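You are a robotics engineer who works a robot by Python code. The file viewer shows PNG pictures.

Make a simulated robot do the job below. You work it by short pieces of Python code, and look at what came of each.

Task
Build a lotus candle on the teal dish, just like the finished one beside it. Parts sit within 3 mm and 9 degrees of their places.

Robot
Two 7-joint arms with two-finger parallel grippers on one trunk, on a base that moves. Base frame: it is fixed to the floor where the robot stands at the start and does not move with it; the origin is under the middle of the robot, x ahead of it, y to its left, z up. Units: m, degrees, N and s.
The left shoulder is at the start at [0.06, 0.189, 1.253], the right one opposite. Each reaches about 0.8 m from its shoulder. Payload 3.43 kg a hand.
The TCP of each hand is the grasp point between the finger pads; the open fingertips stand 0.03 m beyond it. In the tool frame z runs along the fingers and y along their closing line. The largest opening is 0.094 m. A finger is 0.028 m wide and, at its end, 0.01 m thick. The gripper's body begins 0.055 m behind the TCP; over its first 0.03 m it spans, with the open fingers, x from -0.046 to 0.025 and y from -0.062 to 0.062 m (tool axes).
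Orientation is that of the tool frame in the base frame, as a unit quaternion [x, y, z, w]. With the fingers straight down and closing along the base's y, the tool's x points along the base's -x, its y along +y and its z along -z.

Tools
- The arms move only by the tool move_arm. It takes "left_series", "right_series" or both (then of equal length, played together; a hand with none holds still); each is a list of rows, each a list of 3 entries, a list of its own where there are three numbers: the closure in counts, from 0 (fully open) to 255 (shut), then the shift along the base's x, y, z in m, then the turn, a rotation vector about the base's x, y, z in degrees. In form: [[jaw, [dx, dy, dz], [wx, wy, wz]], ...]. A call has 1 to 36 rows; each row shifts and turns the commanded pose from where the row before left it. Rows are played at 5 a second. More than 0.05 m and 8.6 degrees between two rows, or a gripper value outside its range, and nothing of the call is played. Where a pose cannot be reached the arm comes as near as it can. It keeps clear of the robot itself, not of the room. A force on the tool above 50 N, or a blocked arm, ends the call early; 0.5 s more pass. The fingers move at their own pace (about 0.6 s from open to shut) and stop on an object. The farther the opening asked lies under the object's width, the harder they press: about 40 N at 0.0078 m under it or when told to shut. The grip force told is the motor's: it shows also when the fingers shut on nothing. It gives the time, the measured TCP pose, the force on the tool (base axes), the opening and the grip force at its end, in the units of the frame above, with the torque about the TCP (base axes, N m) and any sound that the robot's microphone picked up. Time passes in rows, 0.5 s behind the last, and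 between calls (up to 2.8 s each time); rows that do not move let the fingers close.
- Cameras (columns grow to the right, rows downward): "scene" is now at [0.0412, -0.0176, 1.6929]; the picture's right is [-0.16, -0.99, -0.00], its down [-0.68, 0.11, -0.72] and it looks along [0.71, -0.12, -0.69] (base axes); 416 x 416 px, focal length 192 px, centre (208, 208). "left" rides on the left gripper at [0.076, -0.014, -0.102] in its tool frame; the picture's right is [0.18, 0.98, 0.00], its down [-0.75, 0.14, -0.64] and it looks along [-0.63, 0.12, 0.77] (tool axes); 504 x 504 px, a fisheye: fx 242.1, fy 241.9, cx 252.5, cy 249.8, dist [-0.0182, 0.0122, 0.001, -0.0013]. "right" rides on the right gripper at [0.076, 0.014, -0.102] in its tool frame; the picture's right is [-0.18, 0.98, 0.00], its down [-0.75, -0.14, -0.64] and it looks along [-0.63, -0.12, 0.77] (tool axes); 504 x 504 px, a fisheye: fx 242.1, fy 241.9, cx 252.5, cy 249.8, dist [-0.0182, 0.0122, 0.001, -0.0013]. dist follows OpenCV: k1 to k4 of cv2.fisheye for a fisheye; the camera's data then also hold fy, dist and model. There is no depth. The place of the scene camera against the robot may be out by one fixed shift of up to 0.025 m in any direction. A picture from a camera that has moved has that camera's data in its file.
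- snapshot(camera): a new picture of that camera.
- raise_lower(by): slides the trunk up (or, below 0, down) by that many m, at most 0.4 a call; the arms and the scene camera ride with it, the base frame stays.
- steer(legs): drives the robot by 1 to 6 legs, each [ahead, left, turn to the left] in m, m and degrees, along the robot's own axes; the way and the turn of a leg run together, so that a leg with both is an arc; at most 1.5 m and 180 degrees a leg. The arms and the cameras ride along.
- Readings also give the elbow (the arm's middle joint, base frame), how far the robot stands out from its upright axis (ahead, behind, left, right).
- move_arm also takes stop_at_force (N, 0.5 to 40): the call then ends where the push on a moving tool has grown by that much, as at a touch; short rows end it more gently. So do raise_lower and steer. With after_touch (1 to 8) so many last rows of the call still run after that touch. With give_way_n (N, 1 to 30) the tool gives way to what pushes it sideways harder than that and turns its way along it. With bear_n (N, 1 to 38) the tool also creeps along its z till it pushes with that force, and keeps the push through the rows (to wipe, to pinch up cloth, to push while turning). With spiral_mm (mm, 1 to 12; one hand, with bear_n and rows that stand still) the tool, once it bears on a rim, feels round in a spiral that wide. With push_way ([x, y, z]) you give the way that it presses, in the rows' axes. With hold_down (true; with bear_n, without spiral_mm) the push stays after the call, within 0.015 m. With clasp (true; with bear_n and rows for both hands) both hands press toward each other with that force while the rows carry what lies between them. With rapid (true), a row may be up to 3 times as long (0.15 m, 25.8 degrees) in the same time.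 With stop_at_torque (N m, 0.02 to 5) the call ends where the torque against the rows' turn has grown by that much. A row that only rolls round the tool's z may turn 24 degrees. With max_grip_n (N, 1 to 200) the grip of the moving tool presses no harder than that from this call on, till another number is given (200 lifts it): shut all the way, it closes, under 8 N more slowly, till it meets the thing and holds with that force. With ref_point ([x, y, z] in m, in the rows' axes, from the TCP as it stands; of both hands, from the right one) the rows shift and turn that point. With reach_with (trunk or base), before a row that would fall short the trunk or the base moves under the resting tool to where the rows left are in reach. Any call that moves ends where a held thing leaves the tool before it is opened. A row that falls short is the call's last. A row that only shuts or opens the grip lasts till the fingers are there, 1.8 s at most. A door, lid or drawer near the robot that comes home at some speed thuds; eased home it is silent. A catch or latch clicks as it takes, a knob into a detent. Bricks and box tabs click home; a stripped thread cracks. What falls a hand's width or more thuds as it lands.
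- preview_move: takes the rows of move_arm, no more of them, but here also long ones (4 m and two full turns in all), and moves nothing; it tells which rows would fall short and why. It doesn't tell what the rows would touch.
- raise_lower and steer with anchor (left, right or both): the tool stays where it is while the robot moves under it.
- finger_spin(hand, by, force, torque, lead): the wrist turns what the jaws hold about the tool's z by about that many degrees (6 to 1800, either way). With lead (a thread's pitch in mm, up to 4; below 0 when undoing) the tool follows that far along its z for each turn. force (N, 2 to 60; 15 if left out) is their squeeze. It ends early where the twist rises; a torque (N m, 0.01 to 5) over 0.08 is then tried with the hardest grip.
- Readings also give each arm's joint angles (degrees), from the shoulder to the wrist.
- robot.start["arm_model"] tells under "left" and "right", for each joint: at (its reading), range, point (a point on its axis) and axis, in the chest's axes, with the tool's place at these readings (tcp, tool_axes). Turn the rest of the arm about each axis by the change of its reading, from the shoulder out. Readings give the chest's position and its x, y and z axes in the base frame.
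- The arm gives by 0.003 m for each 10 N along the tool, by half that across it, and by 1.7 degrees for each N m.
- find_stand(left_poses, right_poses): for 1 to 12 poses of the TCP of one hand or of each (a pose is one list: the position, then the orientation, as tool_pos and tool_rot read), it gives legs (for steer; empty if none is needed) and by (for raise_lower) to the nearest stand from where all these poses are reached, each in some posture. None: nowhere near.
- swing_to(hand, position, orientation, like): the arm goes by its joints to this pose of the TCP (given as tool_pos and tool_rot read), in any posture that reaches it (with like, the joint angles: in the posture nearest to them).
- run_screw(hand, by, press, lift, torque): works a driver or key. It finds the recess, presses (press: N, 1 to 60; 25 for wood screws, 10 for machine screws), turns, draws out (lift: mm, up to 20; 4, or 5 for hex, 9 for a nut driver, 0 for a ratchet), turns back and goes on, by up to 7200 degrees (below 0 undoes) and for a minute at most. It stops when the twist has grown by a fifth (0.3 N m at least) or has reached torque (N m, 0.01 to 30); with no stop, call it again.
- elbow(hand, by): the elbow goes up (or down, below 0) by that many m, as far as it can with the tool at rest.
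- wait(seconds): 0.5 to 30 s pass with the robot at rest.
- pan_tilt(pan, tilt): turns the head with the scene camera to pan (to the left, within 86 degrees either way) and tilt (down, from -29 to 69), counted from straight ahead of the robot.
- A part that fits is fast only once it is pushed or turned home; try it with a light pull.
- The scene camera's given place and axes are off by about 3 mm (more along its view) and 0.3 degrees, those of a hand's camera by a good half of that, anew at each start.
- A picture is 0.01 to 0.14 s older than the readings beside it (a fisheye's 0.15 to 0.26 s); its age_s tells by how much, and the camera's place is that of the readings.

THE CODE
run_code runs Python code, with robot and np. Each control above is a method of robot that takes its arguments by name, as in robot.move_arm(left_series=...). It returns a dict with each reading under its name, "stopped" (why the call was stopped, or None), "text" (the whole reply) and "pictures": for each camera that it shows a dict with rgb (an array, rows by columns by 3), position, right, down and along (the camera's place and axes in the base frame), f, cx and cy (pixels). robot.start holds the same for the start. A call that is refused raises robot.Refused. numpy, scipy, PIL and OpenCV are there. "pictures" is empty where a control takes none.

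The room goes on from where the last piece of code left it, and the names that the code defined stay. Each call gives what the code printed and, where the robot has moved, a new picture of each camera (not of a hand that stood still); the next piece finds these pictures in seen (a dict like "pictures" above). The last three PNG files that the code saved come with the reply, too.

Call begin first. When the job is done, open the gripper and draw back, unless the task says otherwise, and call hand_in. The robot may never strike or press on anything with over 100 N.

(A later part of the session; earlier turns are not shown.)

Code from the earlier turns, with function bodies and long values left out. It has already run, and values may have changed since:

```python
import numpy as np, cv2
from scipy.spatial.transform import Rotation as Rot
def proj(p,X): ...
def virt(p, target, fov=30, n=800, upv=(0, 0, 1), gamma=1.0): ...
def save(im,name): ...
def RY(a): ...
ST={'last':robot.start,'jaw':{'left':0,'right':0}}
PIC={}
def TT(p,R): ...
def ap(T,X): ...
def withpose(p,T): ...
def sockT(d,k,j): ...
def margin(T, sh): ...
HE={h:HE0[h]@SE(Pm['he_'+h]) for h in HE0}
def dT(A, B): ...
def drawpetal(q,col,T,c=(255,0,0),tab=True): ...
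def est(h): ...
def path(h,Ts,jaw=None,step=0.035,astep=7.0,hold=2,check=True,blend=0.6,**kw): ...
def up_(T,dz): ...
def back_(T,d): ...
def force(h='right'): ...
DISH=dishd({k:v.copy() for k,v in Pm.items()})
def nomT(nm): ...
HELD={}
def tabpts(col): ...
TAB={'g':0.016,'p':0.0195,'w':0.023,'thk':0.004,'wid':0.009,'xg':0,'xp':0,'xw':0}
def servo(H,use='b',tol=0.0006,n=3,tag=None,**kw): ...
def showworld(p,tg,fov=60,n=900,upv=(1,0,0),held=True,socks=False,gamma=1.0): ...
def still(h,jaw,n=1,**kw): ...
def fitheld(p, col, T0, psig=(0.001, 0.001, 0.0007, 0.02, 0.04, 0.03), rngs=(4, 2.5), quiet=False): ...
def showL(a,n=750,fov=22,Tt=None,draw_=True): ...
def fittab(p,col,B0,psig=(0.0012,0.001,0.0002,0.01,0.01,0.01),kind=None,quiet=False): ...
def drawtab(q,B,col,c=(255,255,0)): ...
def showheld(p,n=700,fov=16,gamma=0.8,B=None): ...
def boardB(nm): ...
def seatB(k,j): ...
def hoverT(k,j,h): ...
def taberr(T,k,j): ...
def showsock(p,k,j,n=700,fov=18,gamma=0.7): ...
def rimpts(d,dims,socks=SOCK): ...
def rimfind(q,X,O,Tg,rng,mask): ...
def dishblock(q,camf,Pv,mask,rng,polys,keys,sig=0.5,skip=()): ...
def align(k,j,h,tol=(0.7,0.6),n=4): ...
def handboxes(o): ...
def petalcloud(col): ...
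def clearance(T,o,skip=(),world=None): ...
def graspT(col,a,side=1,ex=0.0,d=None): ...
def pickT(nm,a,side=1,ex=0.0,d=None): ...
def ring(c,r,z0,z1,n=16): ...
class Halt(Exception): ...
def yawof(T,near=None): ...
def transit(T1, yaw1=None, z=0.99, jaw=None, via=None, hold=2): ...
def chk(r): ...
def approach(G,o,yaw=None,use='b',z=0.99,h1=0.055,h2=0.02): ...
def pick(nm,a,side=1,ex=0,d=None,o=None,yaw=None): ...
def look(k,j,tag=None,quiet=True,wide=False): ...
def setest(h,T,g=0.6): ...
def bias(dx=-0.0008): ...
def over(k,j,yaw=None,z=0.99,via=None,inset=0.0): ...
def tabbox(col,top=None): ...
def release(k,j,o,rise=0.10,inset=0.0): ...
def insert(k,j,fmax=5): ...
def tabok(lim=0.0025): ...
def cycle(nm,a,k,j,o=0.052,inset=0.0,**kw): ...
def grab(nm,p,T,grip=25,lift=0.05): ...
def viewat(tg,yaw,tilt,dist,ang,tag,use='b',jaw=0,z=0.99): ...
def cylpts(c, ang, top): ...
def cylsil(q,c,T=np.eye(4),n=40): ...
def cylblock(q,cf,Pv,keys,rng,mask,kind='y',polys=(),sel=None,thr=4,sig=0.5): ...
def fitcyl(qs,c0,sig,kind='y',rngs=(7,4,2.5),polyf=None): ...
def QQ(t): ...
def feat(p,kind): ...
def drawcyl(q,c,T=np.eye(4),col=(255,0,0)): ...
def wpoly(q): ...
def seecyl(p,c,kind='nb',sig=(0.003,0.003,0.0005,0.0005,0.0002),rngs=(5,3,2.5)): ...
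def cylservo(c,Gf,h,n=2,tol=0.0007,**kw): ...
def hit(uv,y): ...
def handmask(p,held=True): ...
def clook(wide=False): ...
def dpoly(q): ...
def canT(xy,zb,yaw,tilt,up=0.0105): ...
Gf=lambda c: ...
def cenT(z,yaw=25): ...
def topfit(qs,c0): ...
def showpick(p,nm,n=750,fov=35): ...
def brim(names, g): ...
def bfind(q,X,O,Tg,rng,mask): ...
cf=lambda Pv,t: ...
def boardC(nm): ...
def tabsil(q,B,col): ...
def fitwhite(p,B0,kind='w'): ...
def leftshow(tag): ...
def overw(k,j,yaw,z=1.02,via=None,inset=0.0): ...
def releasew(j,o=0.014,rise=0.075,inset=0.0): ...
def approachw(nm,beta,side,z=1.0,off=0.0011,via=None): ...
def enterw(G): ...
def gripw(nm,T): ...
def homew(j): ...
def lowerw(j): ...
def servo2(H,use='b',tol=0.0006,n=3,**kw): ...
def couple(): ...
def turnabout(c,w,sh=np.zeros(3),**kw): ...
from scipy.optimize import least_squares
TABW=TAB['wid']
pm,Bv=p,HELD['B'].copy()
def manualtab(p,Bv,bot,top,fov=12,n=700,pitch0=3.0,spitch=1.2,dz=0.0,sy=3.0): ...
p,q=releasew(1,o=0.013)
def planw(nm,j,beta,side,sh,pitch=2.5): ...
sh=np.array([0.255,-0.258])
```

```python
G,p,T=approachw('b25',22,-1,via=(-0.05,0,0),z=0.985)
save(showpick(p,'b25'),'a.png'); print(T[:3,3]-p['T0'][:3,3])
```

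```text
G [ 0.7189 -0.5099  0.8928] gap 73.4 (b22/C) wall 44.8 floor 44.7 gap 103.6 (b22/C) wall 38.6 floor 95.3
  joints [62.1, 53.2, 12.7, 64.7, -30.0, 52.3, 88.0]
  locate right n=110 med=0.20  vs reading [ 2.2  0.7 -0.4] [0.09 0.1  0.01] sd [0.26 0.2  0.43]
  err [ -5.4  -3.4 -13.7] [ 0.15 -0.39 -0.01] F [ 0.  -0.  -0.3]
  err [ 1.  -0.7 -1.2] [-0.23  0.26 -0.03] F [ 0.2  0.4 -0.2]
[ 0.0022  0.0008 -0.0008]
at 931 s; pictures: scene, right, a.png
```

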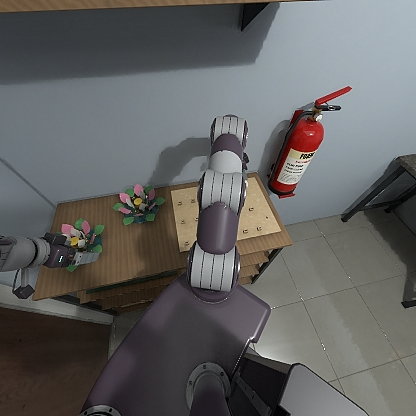

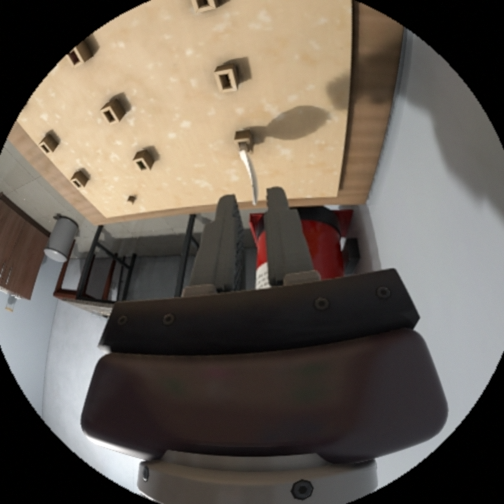

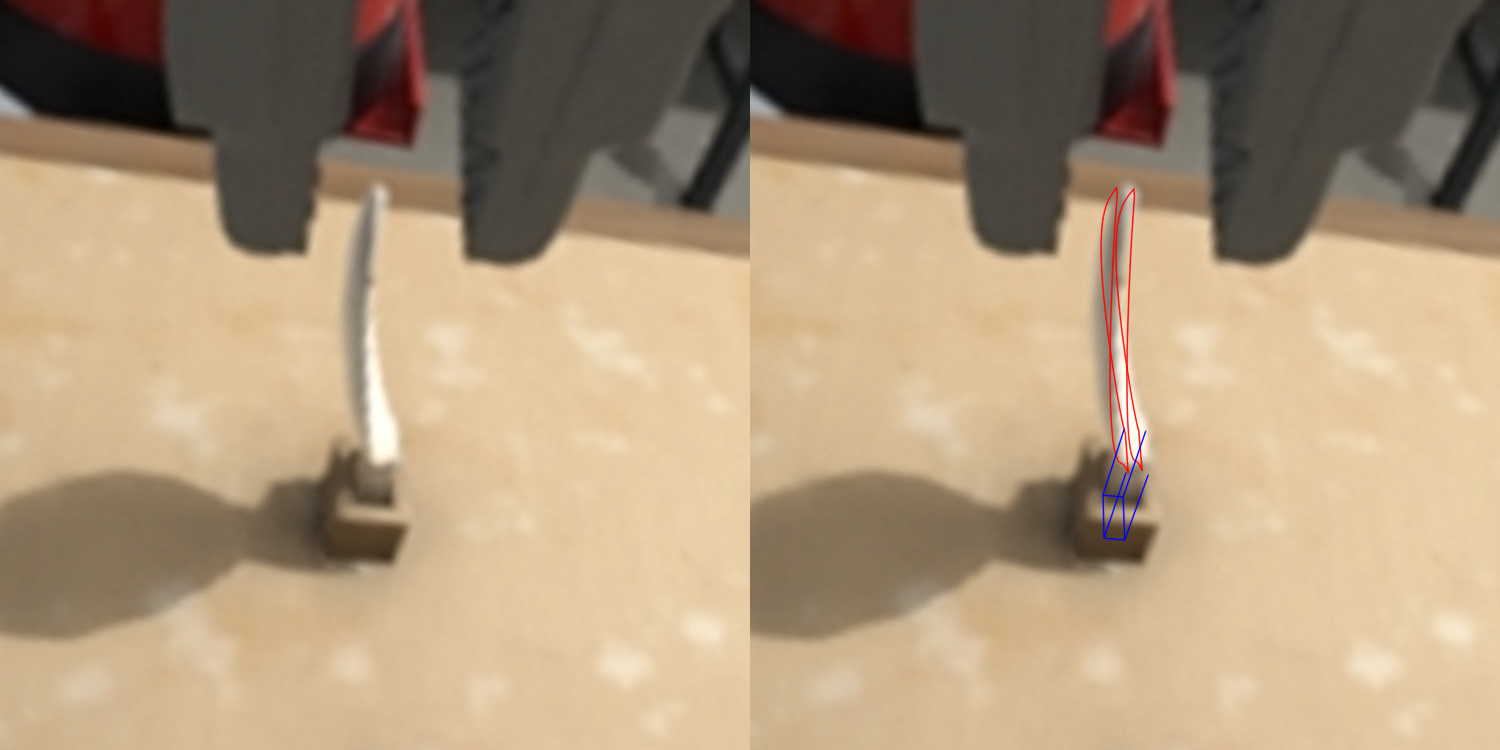

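```python
def lesslean(G,nm,deg=1.5):
    c=ap(G,[[0,0,0.012]])[0]; R=Rot.from_rotvec(-np.radians(deg)*boardB(nm)[:3,1]).as_matrix()
    return TT(c+R@(G[:3,3]-c),R@G[:3,:3])
def enterw2(G):
    chk(path('right',[back_(G,0.02)],step=0.005,hold=3,stop_at_force=3))
    p,T=servo2(back_(G,0.02),tol=0.001,n=1,stop_at_force=3)
    chk(path('right',[G],step=0.005,hold=3,stop_at_force=3))
    return servo2(G,tol=0.0005,n=3,stop_at_force=3)
print(boardB('b25').round(3), G[:3,2].round(3))
G=lesslean(G,'b25'); print(G[:3,2].round(3))
ST['boff']=T[:3,3]-p['T0'][:3,3]
p,T=enterw2(G)
save(showpick(p,'b25'),'a.png')
```

```text
[[ 0.999 -0.038  0.     0.704]
 [ 0.038  0.999  0.    -0.517]
 [ 0.     0.     1.     0.81 ]
 [ 0.     0.     0.     1.   ]] [-0.1   -0.379 -0.92 ]
[-0.076 -0.378 -0.923]
  locate right n=44 med=0.34  vs reading [ 2.5  0.3 -1.8] [0.05 0.11 0.2 ] sd [0.2  0.17 0.61]
  err [-0.9 -0.5  1.6] [-0.   -0.29 -0.07] F [-0.2  0.3 -0.1]
  locate right n=44 med=0.29  vs reading [ 2.6 -0.  -2. ] [0.04 0.08 0.16] sd [0.2  0.18 0.63]
  err [-0.1 -0.8  0.7] [ 0.01  0.17 -0.04] F [ 0.1 -0.2 -0. ]
  locate right n=44 med=0.35  vs reading [ 2.  -0.4 -1.4] [0.07 0.17 0.3 ] sd [0.16 0.13 0.69]
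  err [-1.2 -0.5 -0.3] [ 0.04  0.1  -0.16] F [-0.1  0.1  0. ]
  locate right n=43 med=0.36  vs reading [ 2.8 -0.3 -1.5] [0.07 0.15 0.28] sd [0.16 0.14 0.76]
  err [-0.5  0.4  0.6] [-0.   -0.48 -0.2 ] F [0.  0.2 0. ]
  locate right n=43 med=0.35  vs reading [ 2.6 -0.1 -1.8] [0.07 0.15 0.28] sd [0.16 0.14 0.77]
  err [-0.8  0.1  0.7] [ 0.08 -0.06 -0.2 ] F [-0.2 -0.3  0.1]
  locate right n=43 med=0.35  vs reading [ 3.   0.7 -1. ] [0.08 0.16 0.29] sd [0.16 0.13 0.69]
  err [-0.1  0.9 -0.9] [ 0.04 -0.12 -0.2 ] F [-0.  -0.2  0. ]
at 940 s; pictures: scene, right, a.png
```

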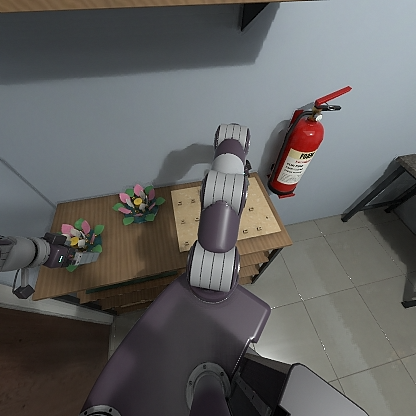

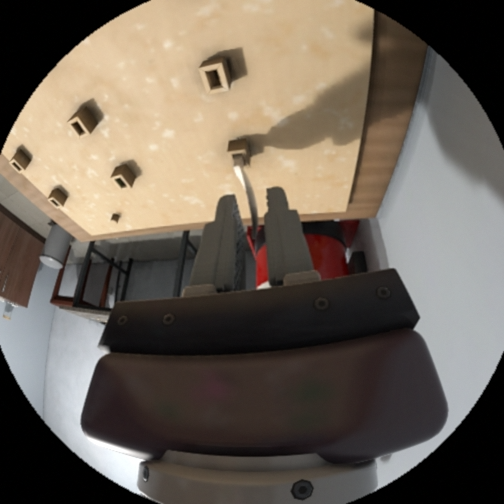

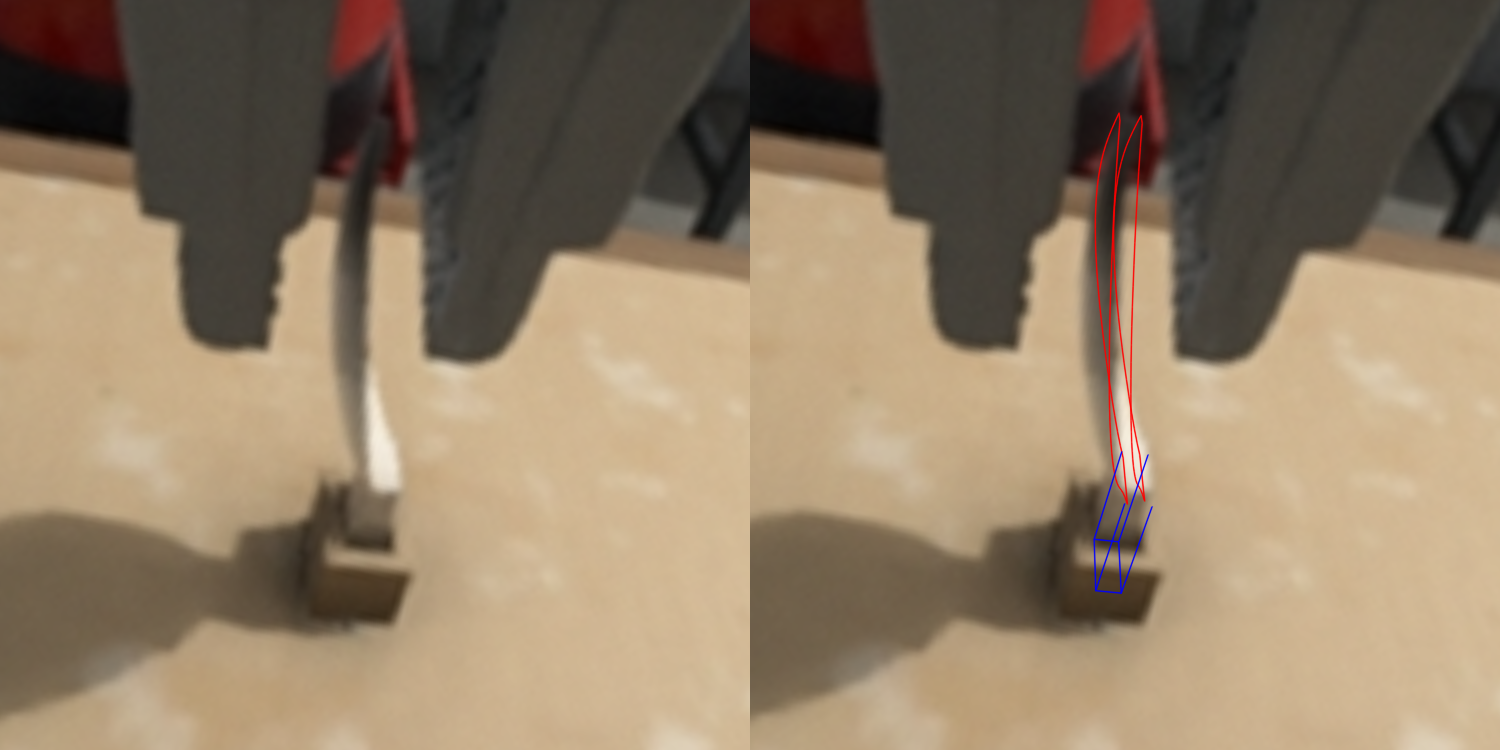

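```python
p=gripw('b25',T)
HELD['B']=HELD['B0']@TT([-0.0003,0,0],RY(1.5))
save(showheld(p,fov=12),'a.png')
```

```text
width 0.0038 F [-0.9 -0.4  0.4] tq [-0.03, 0.06, 0.05]
  moved [-0.1  0.4 -0.1] [ 0.01  0.   -0.  ]
  lift None [ 0.1 -0.1 -0.1] [0.03, 0.0, 0.01]
fittab: nothing
  width 0.0038
at 947 s; pictures: scene, right, a.png
```

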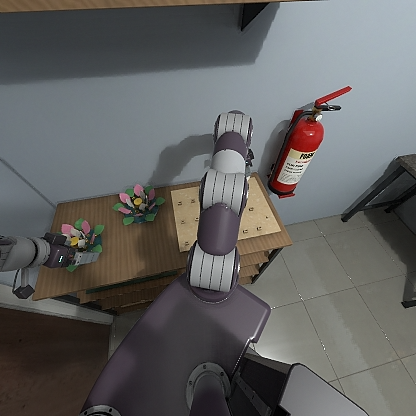

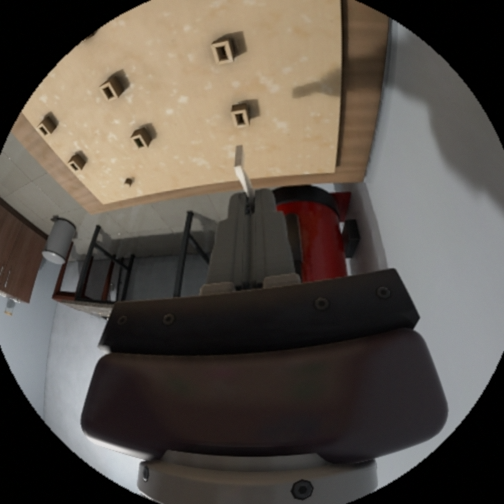

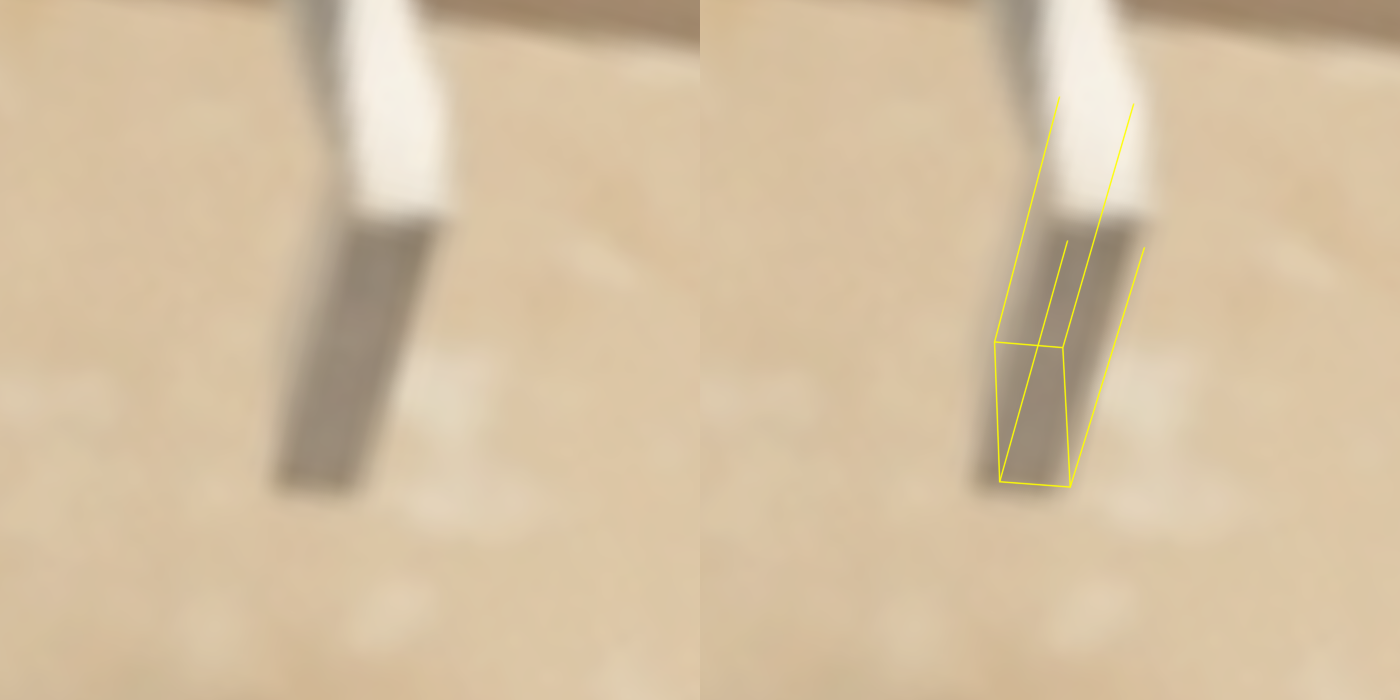

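```python
HELD['B']=manualtab(p,HELD['B'].copy(),(314,492),(394,222),pitch0=1.3)
print(clearance(hoverT(0,2,-0.0143),0.004),clearance(hoverT(0,2,-0.0143),0.013))
U=est('right'); U[:3,3]+=[-0.05,0.02,0.035]; chk(path('right',[U],hold=0))
p,T,e=overw(0,2,60,via=(-0.05,0,0))
save(showsock(p,0,2,fov=35),'a.png'); save(showheld(p,fov=12),'c.png')
```

```text
[0.9  0.69 1.27] [ 0.   -0.02 -0.03 -0.03  0.23]
gap 7.7 (d01/f) wall 109.3 floor 49.9 gap 4.2 (cup/f) wall 109.3 floor 49.6
  joints [13.6, 38.7, -0.3, 105.3, 26.2, 16.6, -54.6]
  locate right n=535 med=0.20  vs reading [1.1 0.1 1.4] [-0.23 -0.06 -0.2 ] sd [0.24 0.26 0.25]
  tab at [-0.98 -0.24 85.49] [ 0.2 -0.  -0.1] F [ 0.1  0.4 -0.3]
  tab at [-0.73 -0.47 70.14] [ 0.2  0.  -0.1] F [ 0.  -0.2 -0.1]
at 955 s; pictures: scene, right, a.png, c.png
```

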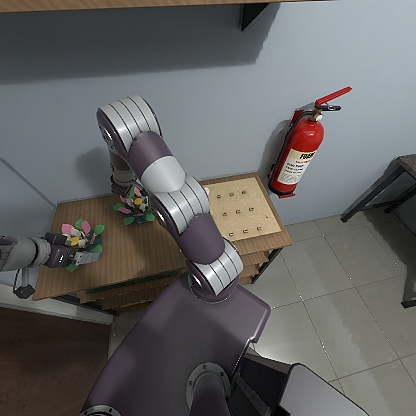

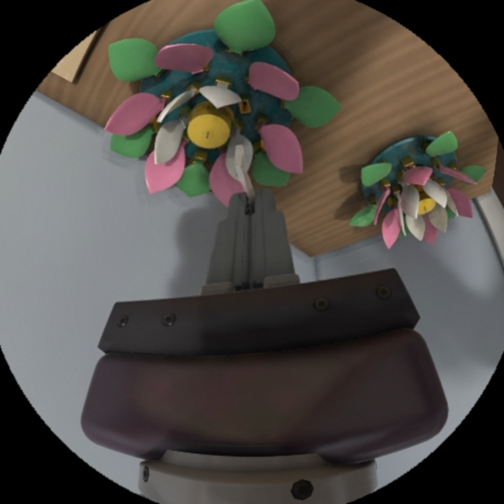

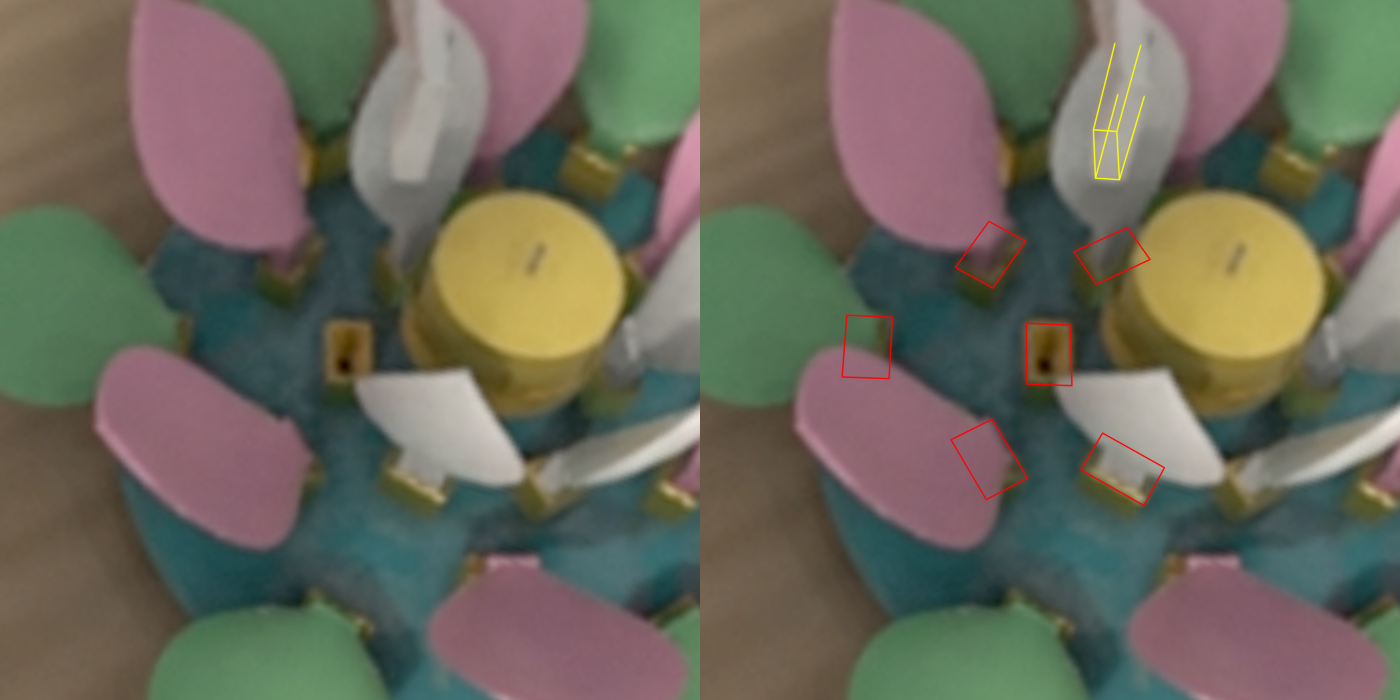

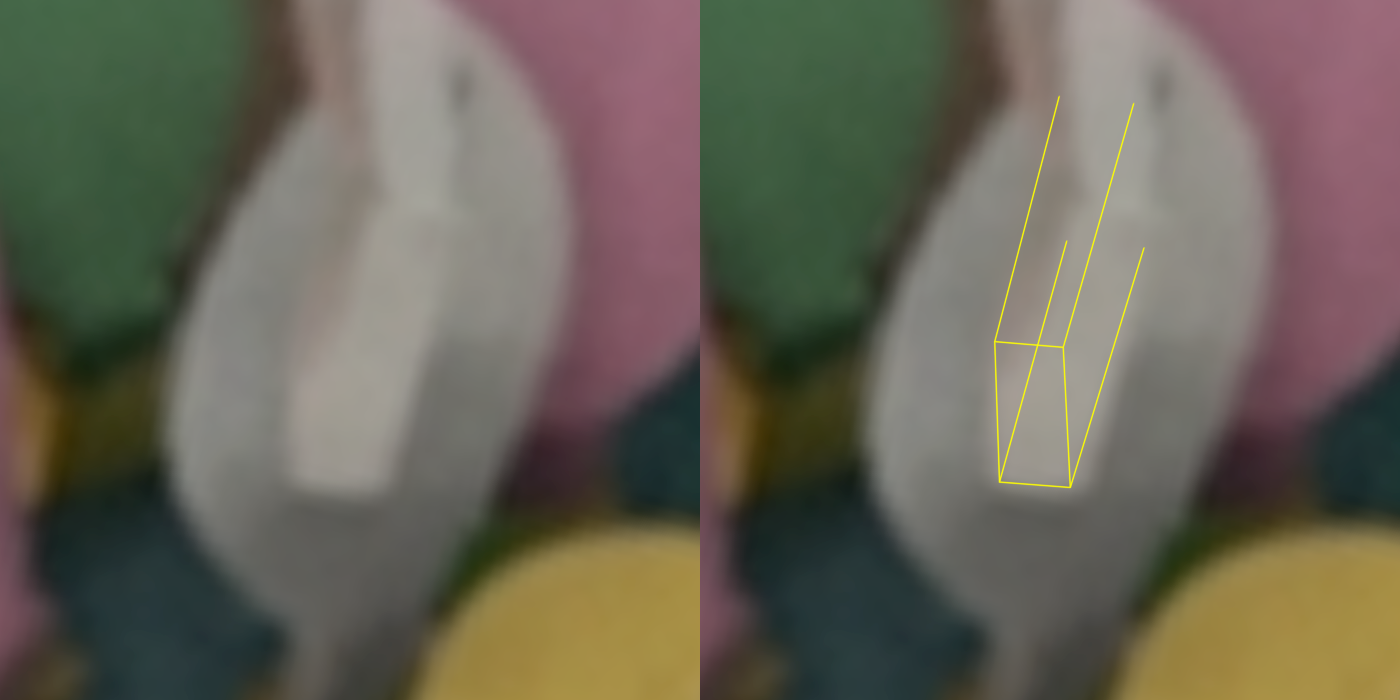

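```python
p,T,e=lowerw(2)
save(showsock(p,0,2,fov=24),'a.png')
```

```text
tab at [ 0.2  -0.15 35.33] [ 0.1  0.  -0.1] F [-0.  -0.1 -0.2]
  tab at [-0.33  0.29 10.45] [-0.4  0.3 -0. ] F [-0.2  0.3 -0.7]
  tab at [-2.04 -0.46  4.3 ] [ 0.1 -0.1 -0. ] F [ 0.  -0.1  0. ]
at 960 s; pictures: scene, right, a.png
```

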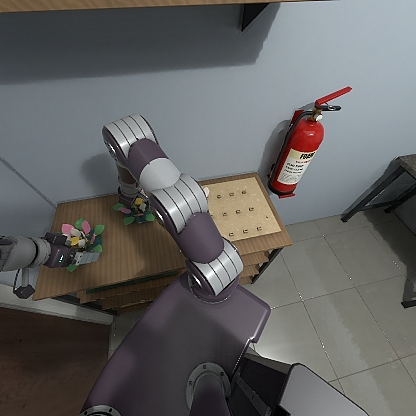

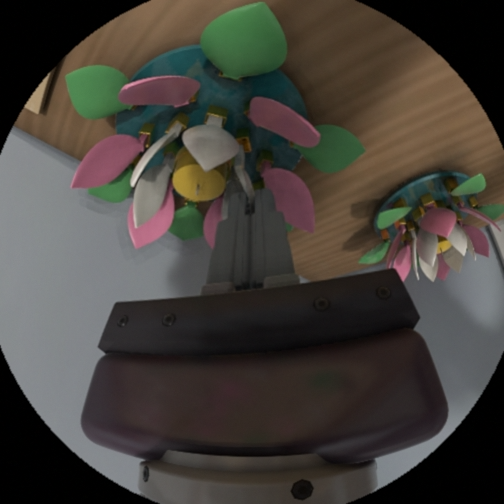

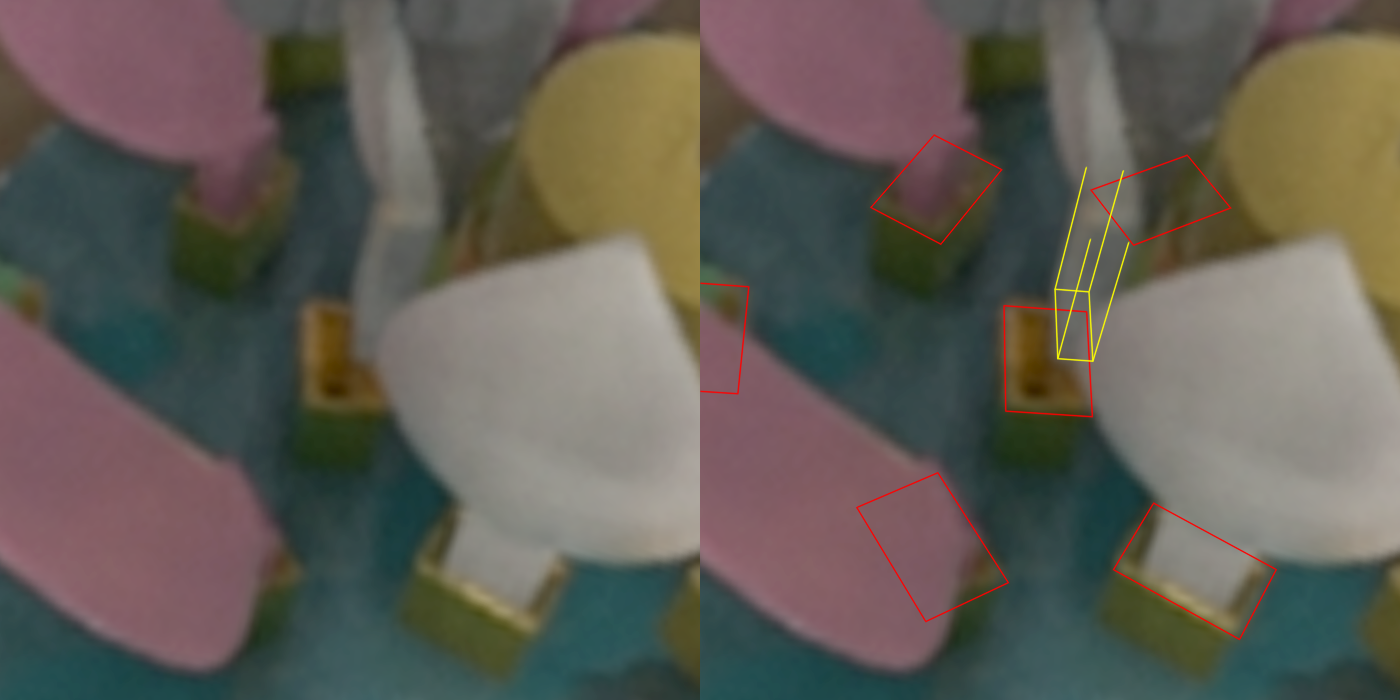

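```python
p,T,e=insert(0,2)
if force()[2]<4.5: p,T,e=homew(2)
save(showsock(p,0,2,fov=28),'a.png')
print(clearance(est('right'),0.004),clearance(est('right'),0.013))
```

```text
tab at [ 0.22 -0.16  1.13] [ 0.1 -0.1  0. ] F [-0.1  0.2 -0.2]
  tab at [ 0.71  0.31 -7.46] [0.1 0.2 0.1] F [-0.2 -0.7 -0.2]
STOPPED: stopped in row 14 (right hand): the force on the tool changed by as much as was asked; the commanded pose now lies on the row's line, as far along as the tool got
  tab at [  0.7    0.33 -12.52] [0.1 0.1 0.1] F [-0.6 -0.5  0.5]
STOPPED: stopped in row 7 (right hand): the force on the tool changed by as much as was asked; the commanded pose now lies on the row's line, as far along as the tool got
  tab at [  0.67   0.25 -12.57] [0.1 0.2 0.1] F [-0.8 -0.8  0.5]
STOPPED: stopped in row 7 (right hand): the force on the tool changed by as much as was asked; the commanded pose now lies on the row's line, as far along as the tool got
  tab at [  0.54   0.44 -12.51] [0.  0.  0.1] F [-0.4  1.   0.5]
STOPPED: stopped in row 6 (right hand): the force on the tool changed by as much as was asked; the commanded pose now lies on the row's line, as far along as the tool got
  tab at [  0.63   0.24 -12.59] [0.1 0.2 0.1] F [-0.7 -1.1  0.7]
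STOPPED: stopped in row 7 (right hand): the force on the tool changed by as much as was asked; the commanded pose now lies on the row's line, as far along as the tool got
  tab at [  0.56   0.43 -12.52] [0.1 0.  0.1] F [-0.9  0.3 -0.4]
STOPPED: stopped in row 6 (right hand): the force on the tool changed by as much as was asked; the commanded pose now lies on the row's line, as far along as the tool got
  tab at [  0.42   0.26 -12.53] [ 0.1 -0.   0.1] F [-2.   0.2  0.8]
STOPPED: stopped in row 7 (right hand): the force on the tool changed by as much as was asked; the commanded pose now lies on the row's line, as far along as the tool got
  tab at [  0.65   0.21 -12.56] [0.1 0.1 0.1] F [-1.   0.8  0.3]
fitheld: nothing
Traceback (most recent call last):
  File "code143", line 2, in <module>
    p,T,e=insert(0,2)
          ~~~~~~^^^^^
  File "code67", line 19, in insert
    if e[2]>-12.6: raise Halt('not home')
                   ^^^^^^^^^^^^^^^^^^^^^^
Halt: not home
at 982 s; pictures: scene, right
```

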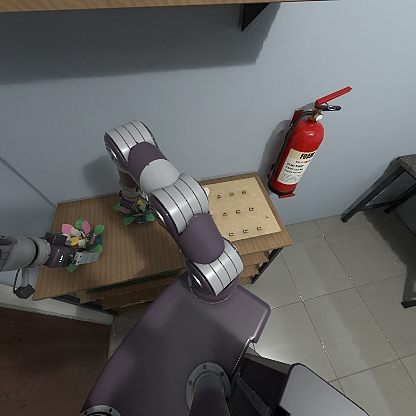

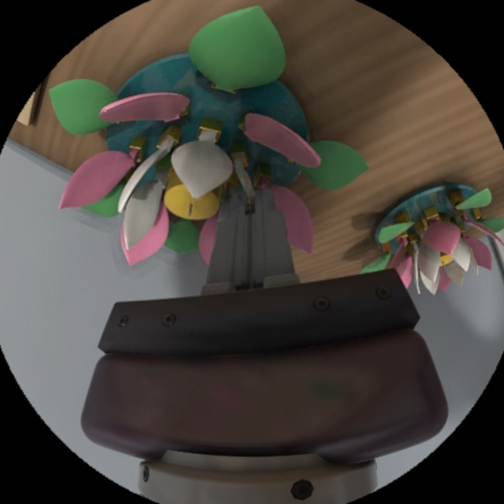

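```python
p,T,e=look(0,2)
save(showsock(p,0,2,fov=28),'a.png')
print(clearance(est('right'),0.004),clearance(est('right'),0.013))
q=virt(p['cam'],ap(sockT(DISH,0,2),[[0,0,0.03]])[0],fov=55,n=1000,upv=p['T'][:3,0]*-1,gamma=0.6); save(q['rgb'],'b.png')
```

```text
tab at [  0.66   0.18 -12.55] [0.1 0.1 0.1] F [-1.   0.8  0.3]
gap 8.5 (d01/f) wall 110.4 floor 51.6 gap 5.9 (cup/f) wall 110.4 floor 51.2
at 982 s; pictures: a.png, b.png
```

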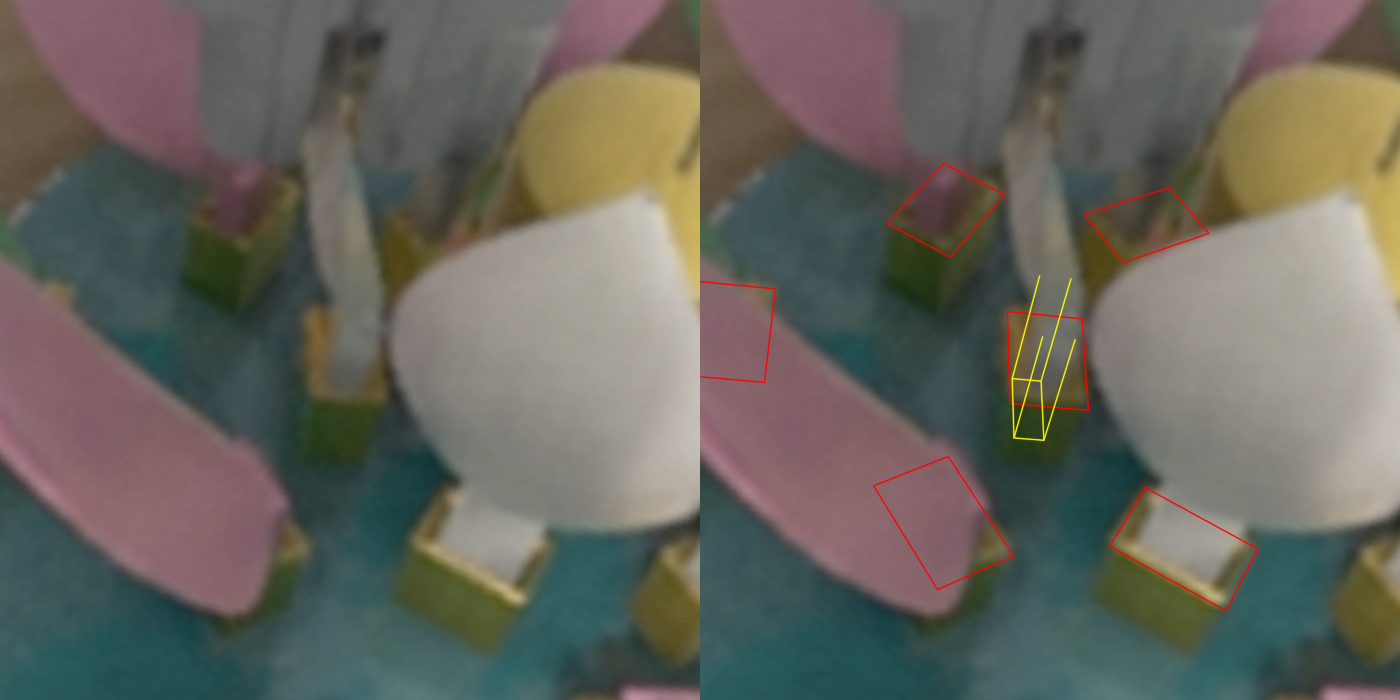

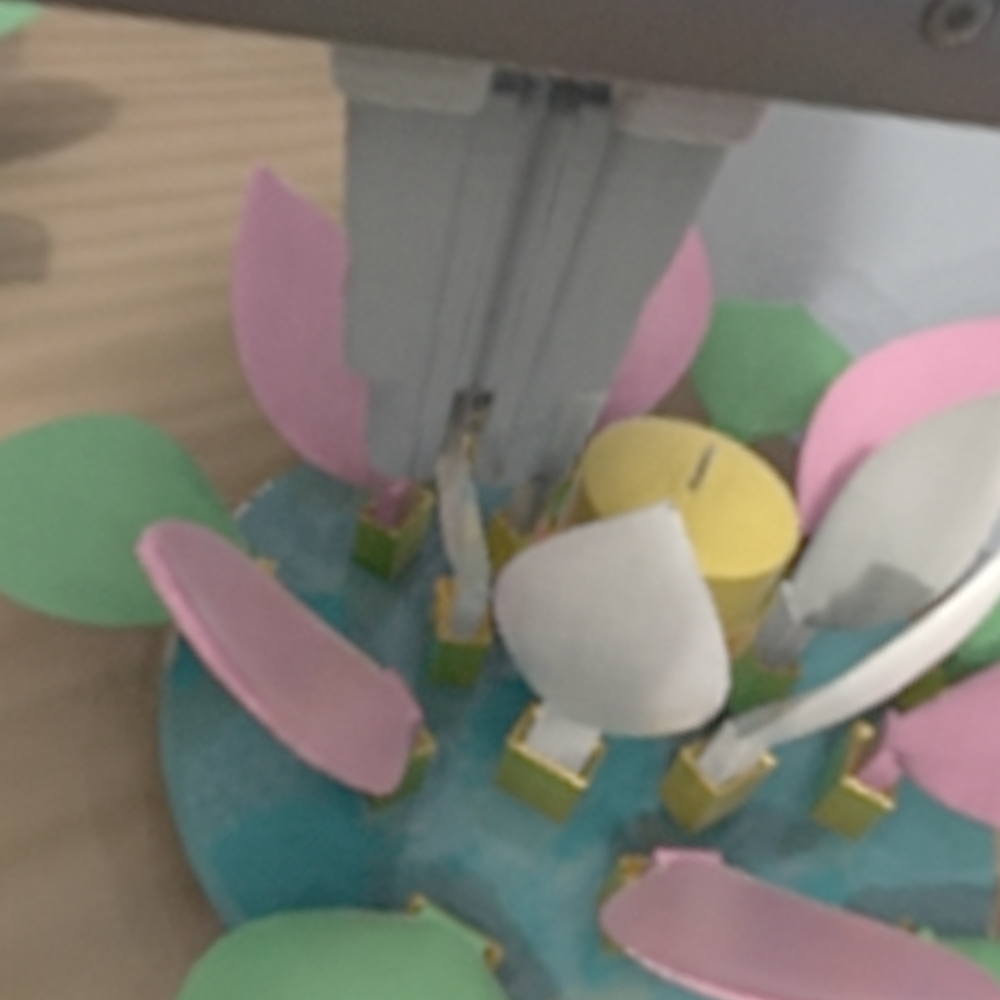

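```python
p,q=releasew(2,o=0.0125)
save(showworld(q,np.r_[DISH['c'],0.86],fov=60),'a.png'); save(showsock(p,0,2,fov=28),'b.png')
print([k for k in PIC.keys()][-14:])
```

```text
open 0.0125 [-0.2 -0.1  0. ]
  locate right n=551 med=0.22  vs reading [ 1.1 -0.3  0.5] [-0.18 -0.11 -0.31] sd [0.19 0.2  0.23]
['d03_after', 'b10_grip', 'b10_held', 'd05_rel', 'd05_after', 'b23_grip', 'b23_held', 'b23_held2', 'd01_rel', 'd01_after', 'b25_grip', 'b25_held', 'd02_rel', 'd02_after']
at 986 s; pictures: scene, right, a.png, b.png
```

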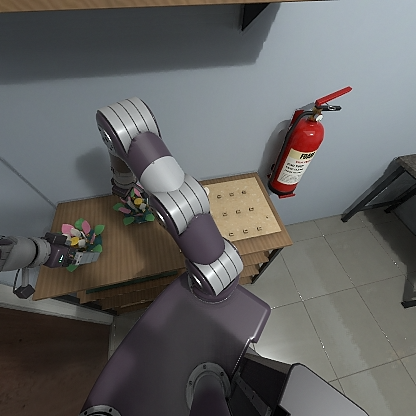

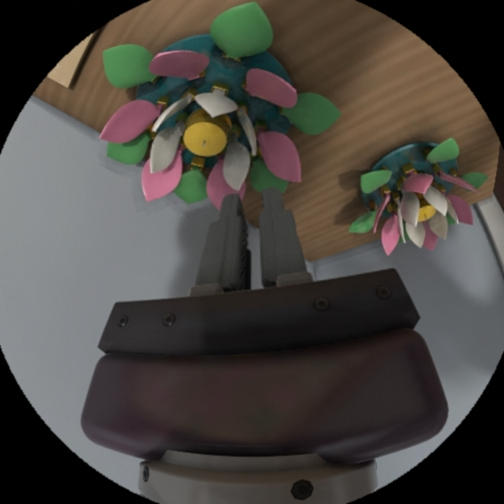

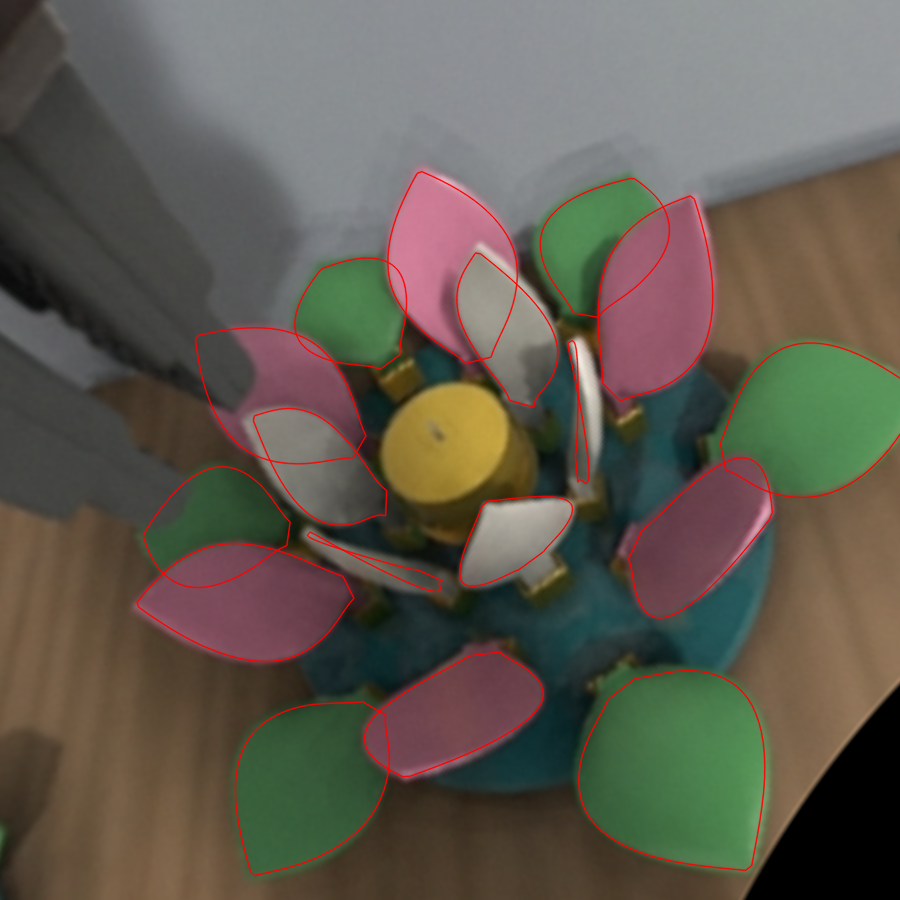

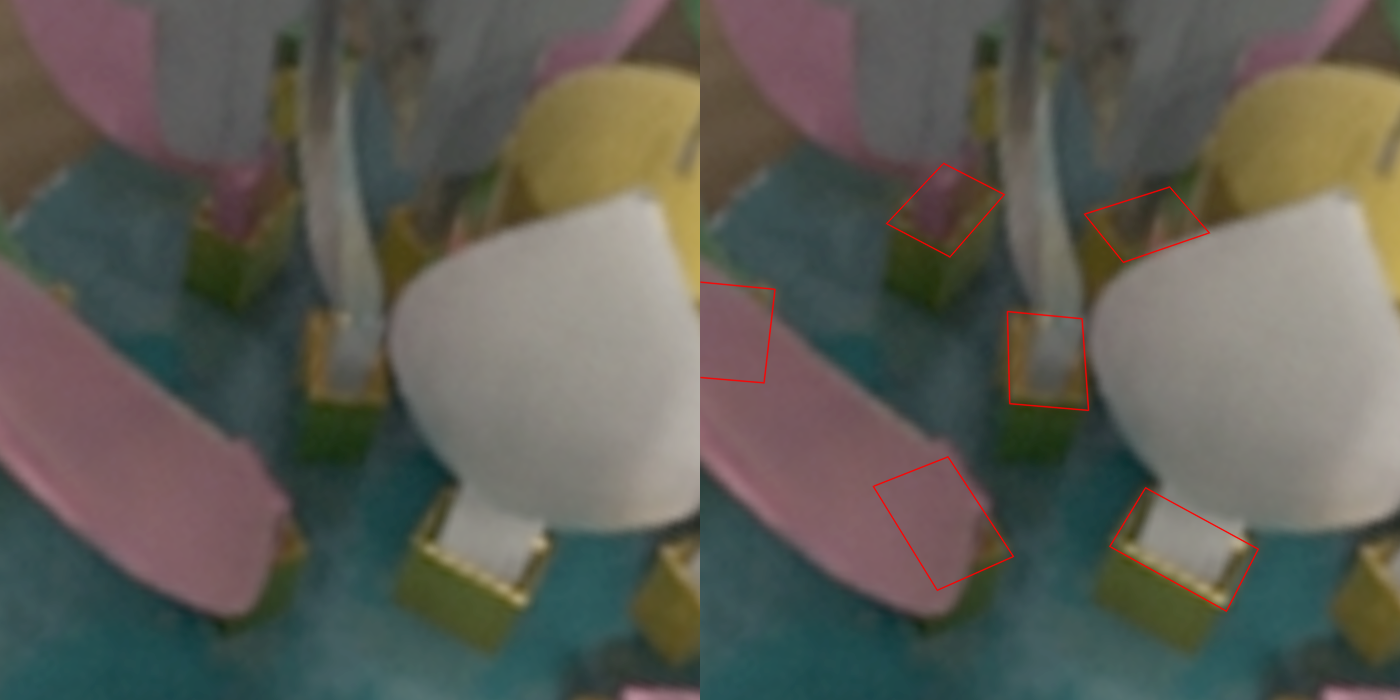

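```python
L=ST['last']
for k in ('robot x, y, heading','stands out','left_elbow','right_elbow','left_joint angles','left_tool_pos','chest position','trunk travel left (down, up)'): print(k,L[k])
for beta in (0,5,10,15,20,25):
    nm='b22'; G=pickT(nm,beta,-1,0,0.012); G[:3,3]+=0.0011*boardB(nm)[:3,0]; G=lesslean(G,nm)
    B=np.linalg.inv(G)@boardC(nm)@TT([0.0003,0,0],RY(1.4))
    H=up_(seatB(0,0),0)@np.linalg.inv(B)
    print(beta,clearance(H,0.013),[ (y,np.round(margin(H,np.array([0.255,y])),3).tolist()) for y in (-0.2,-0.15,-0.1,-0.05,0)])
```

```text
robot x, y, heading [0.0797, -0.1628, 44.4]
stands out [0.566, 0.264, 0.272, 0.335]
left_elbow [0.1412, 0.0835, 1.4236]
right_elbow [0.4545, -0.1354, 1.3712]
left_joint angles [-20.1, 19.4, 13.0, 108.4, 42.2, 31.1, -89.6]
left_tool_pos [0.4004, 0.1206, 1.0487]
chest position [0.0822, -0.1616, 1.157]
trunk travel left (down, up) [-0.729, 0.261]
0 gap 5.9 (cup/f) wall 7.7 floor 53.7 [(-0.2, [-0.027, 1.288]), (-0.15, [-0.008, 1.288]), (-0.1, [0.006, 1.288]), (-0.05, [0.02, 1.285]), (0, [0.025, 1.285])]
5 gap 6.0 (cup/f) wall 15.9 floor 52.5 [(-0.2, [-0.026, 1.287]), (-0.15, [-0.002, 1.284]), (-0.1, [0.015, 1.284]), (-0.05, [0.03, 1.28]), (0, [0.04, 1.277])]
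10 gap 5.6 (cup/f) wall 19.8 floor 51.4 [(-0.2, [-0.025, 1.285]), (-0.15, [0.001, 1.281]), (-0.1, [0.022, 1.278]), (-0.05, [0.039, 1.274]), (0, [0.051, 1.27])]
15 gap 5.2 (cup/f) wall 22.6 floor 50.4 [(-0.2, [-0.028, 1.284]), (-0.15, [-0.0, 1.281]), (-0.1, [0.023, 1.277]), (-0.05, [0.045, 1.27]), (0, [0.058, 1.266])]
20 gap 4.9 (cup/f) wall 25.5 floor 49.6 [(-0.2, [-0.034, 1.285]), (-0.15, [-0.006, 1.282]), (-0.1, [0.023, 1.275]), (-0.05, [0.046, 1.268]), (0, [0.065, 1.26])]
25 gap 4.6 (cup/f) wall 28.5 floor 48.9 [(-0.2, [-0.045, 1.287]), (-0.15, [-0.012, 1.281]), (-0.1, [0.018, 1.274]), (-0.05, [0.044, 1.267]), (0, [0.068, 1.257])]
at 986 s; pictures: none, as the robot has not moved
```

```python
G,p,T=approachw('b22',15,-1,via=(-0.05,0,0),z=0.99)
save(showpick(p,'b22'),'a.png'); print(T[:3,3]-p['T0'][:3,3])
```

```text
G [ 0.7116 -0.3135  0.8939] gap 125.2 (d15/C) wall 45.2 floor 46.2 gap 149.5 (d15/C) wall 38.8 floor 98.9
  joints [42.5, 49.2, 7.1, 80.4, -19.8, 51.8, 102.2]
  locate right n=110 med=0.25  vs reading [1.9 1.1 0.8] [0.03 0.03 0.1 ] sd [0.3  0.23 0.38]
  err [ -3.   -8.2 -19.3] [ 0.32 -0.06 -0.2 ] F [ 0.  -0.2 -0.2]
  err [-0.5  0.7 -0.1] [-0.21 -0.   -0.13] F [ 0.3  0.2 -0.2]
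[ 0.0029  0.0011 -0.0003]
at 993 s; pictures: scene, right, a.png
```

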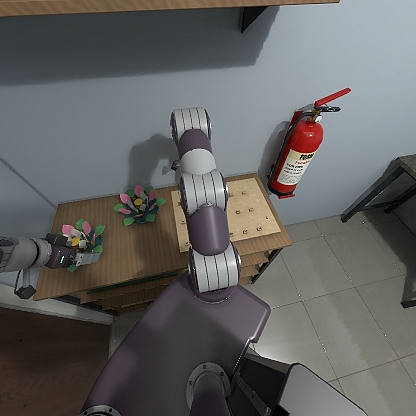

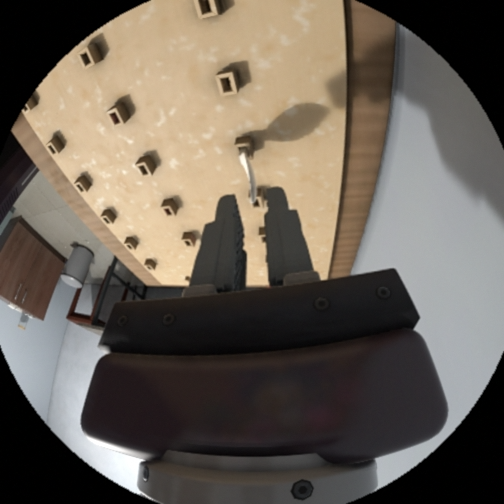

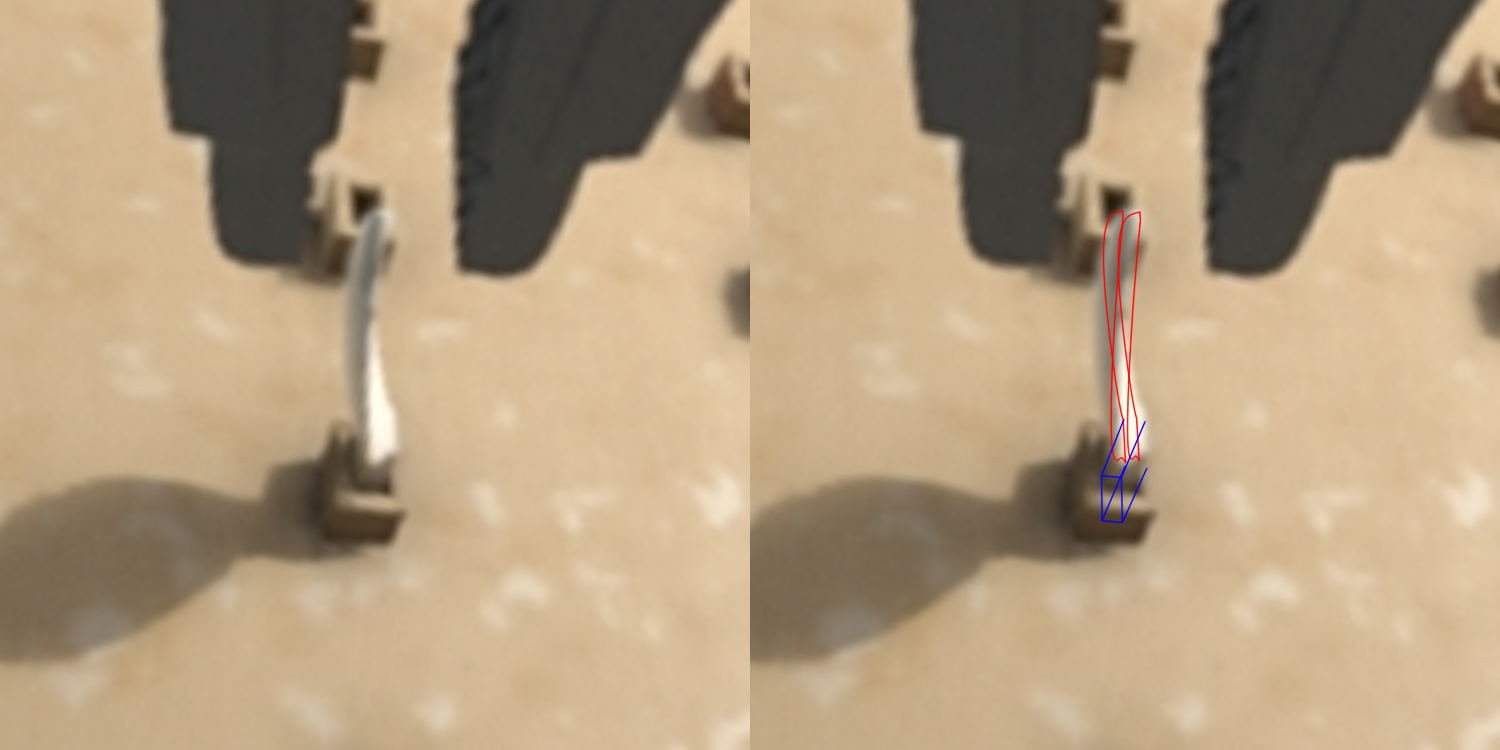

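```python
G=lesslean(G,'b22',1.5)
ST['boff']=np.array([0.0024,0.001,0.0003])
p,T=enterw2(G)
save(showpick(p,'b22'),'a.png')
```

```text
locate right n=92 med=0.30  vs reading [ 1.9  0.7 -0. ] [ 0.    0.09 -0.02] sd [0.2  0.16 0.38]
  err [-0.6 -0.2  0.7] [ 0.18 -0.27 -0.19] F [-0.1 -0.2 -0. ]
  locate right n=42 med=0.26  vs reading [ 1.8  1.2 -1. ] [0.04 0.11 0.19] sd [0.17 0.17 0.63]
  err [-0.7  0.8  2.3] [0.3  0.08 0.19] F [ 0.3 -0.3  0.2]
  locate right n=43 med=0.27  vs reading [ 1.8  1.9 -0.2] [0.03 0.08 0.13] sd [0.18 0.18 0.48]
  err [0.  0.2 0.4] [-0.23  0.09  0.26] F [-0.1 -0.1 -0.1]
at 998 s; pictures: scene, right, a.png
```

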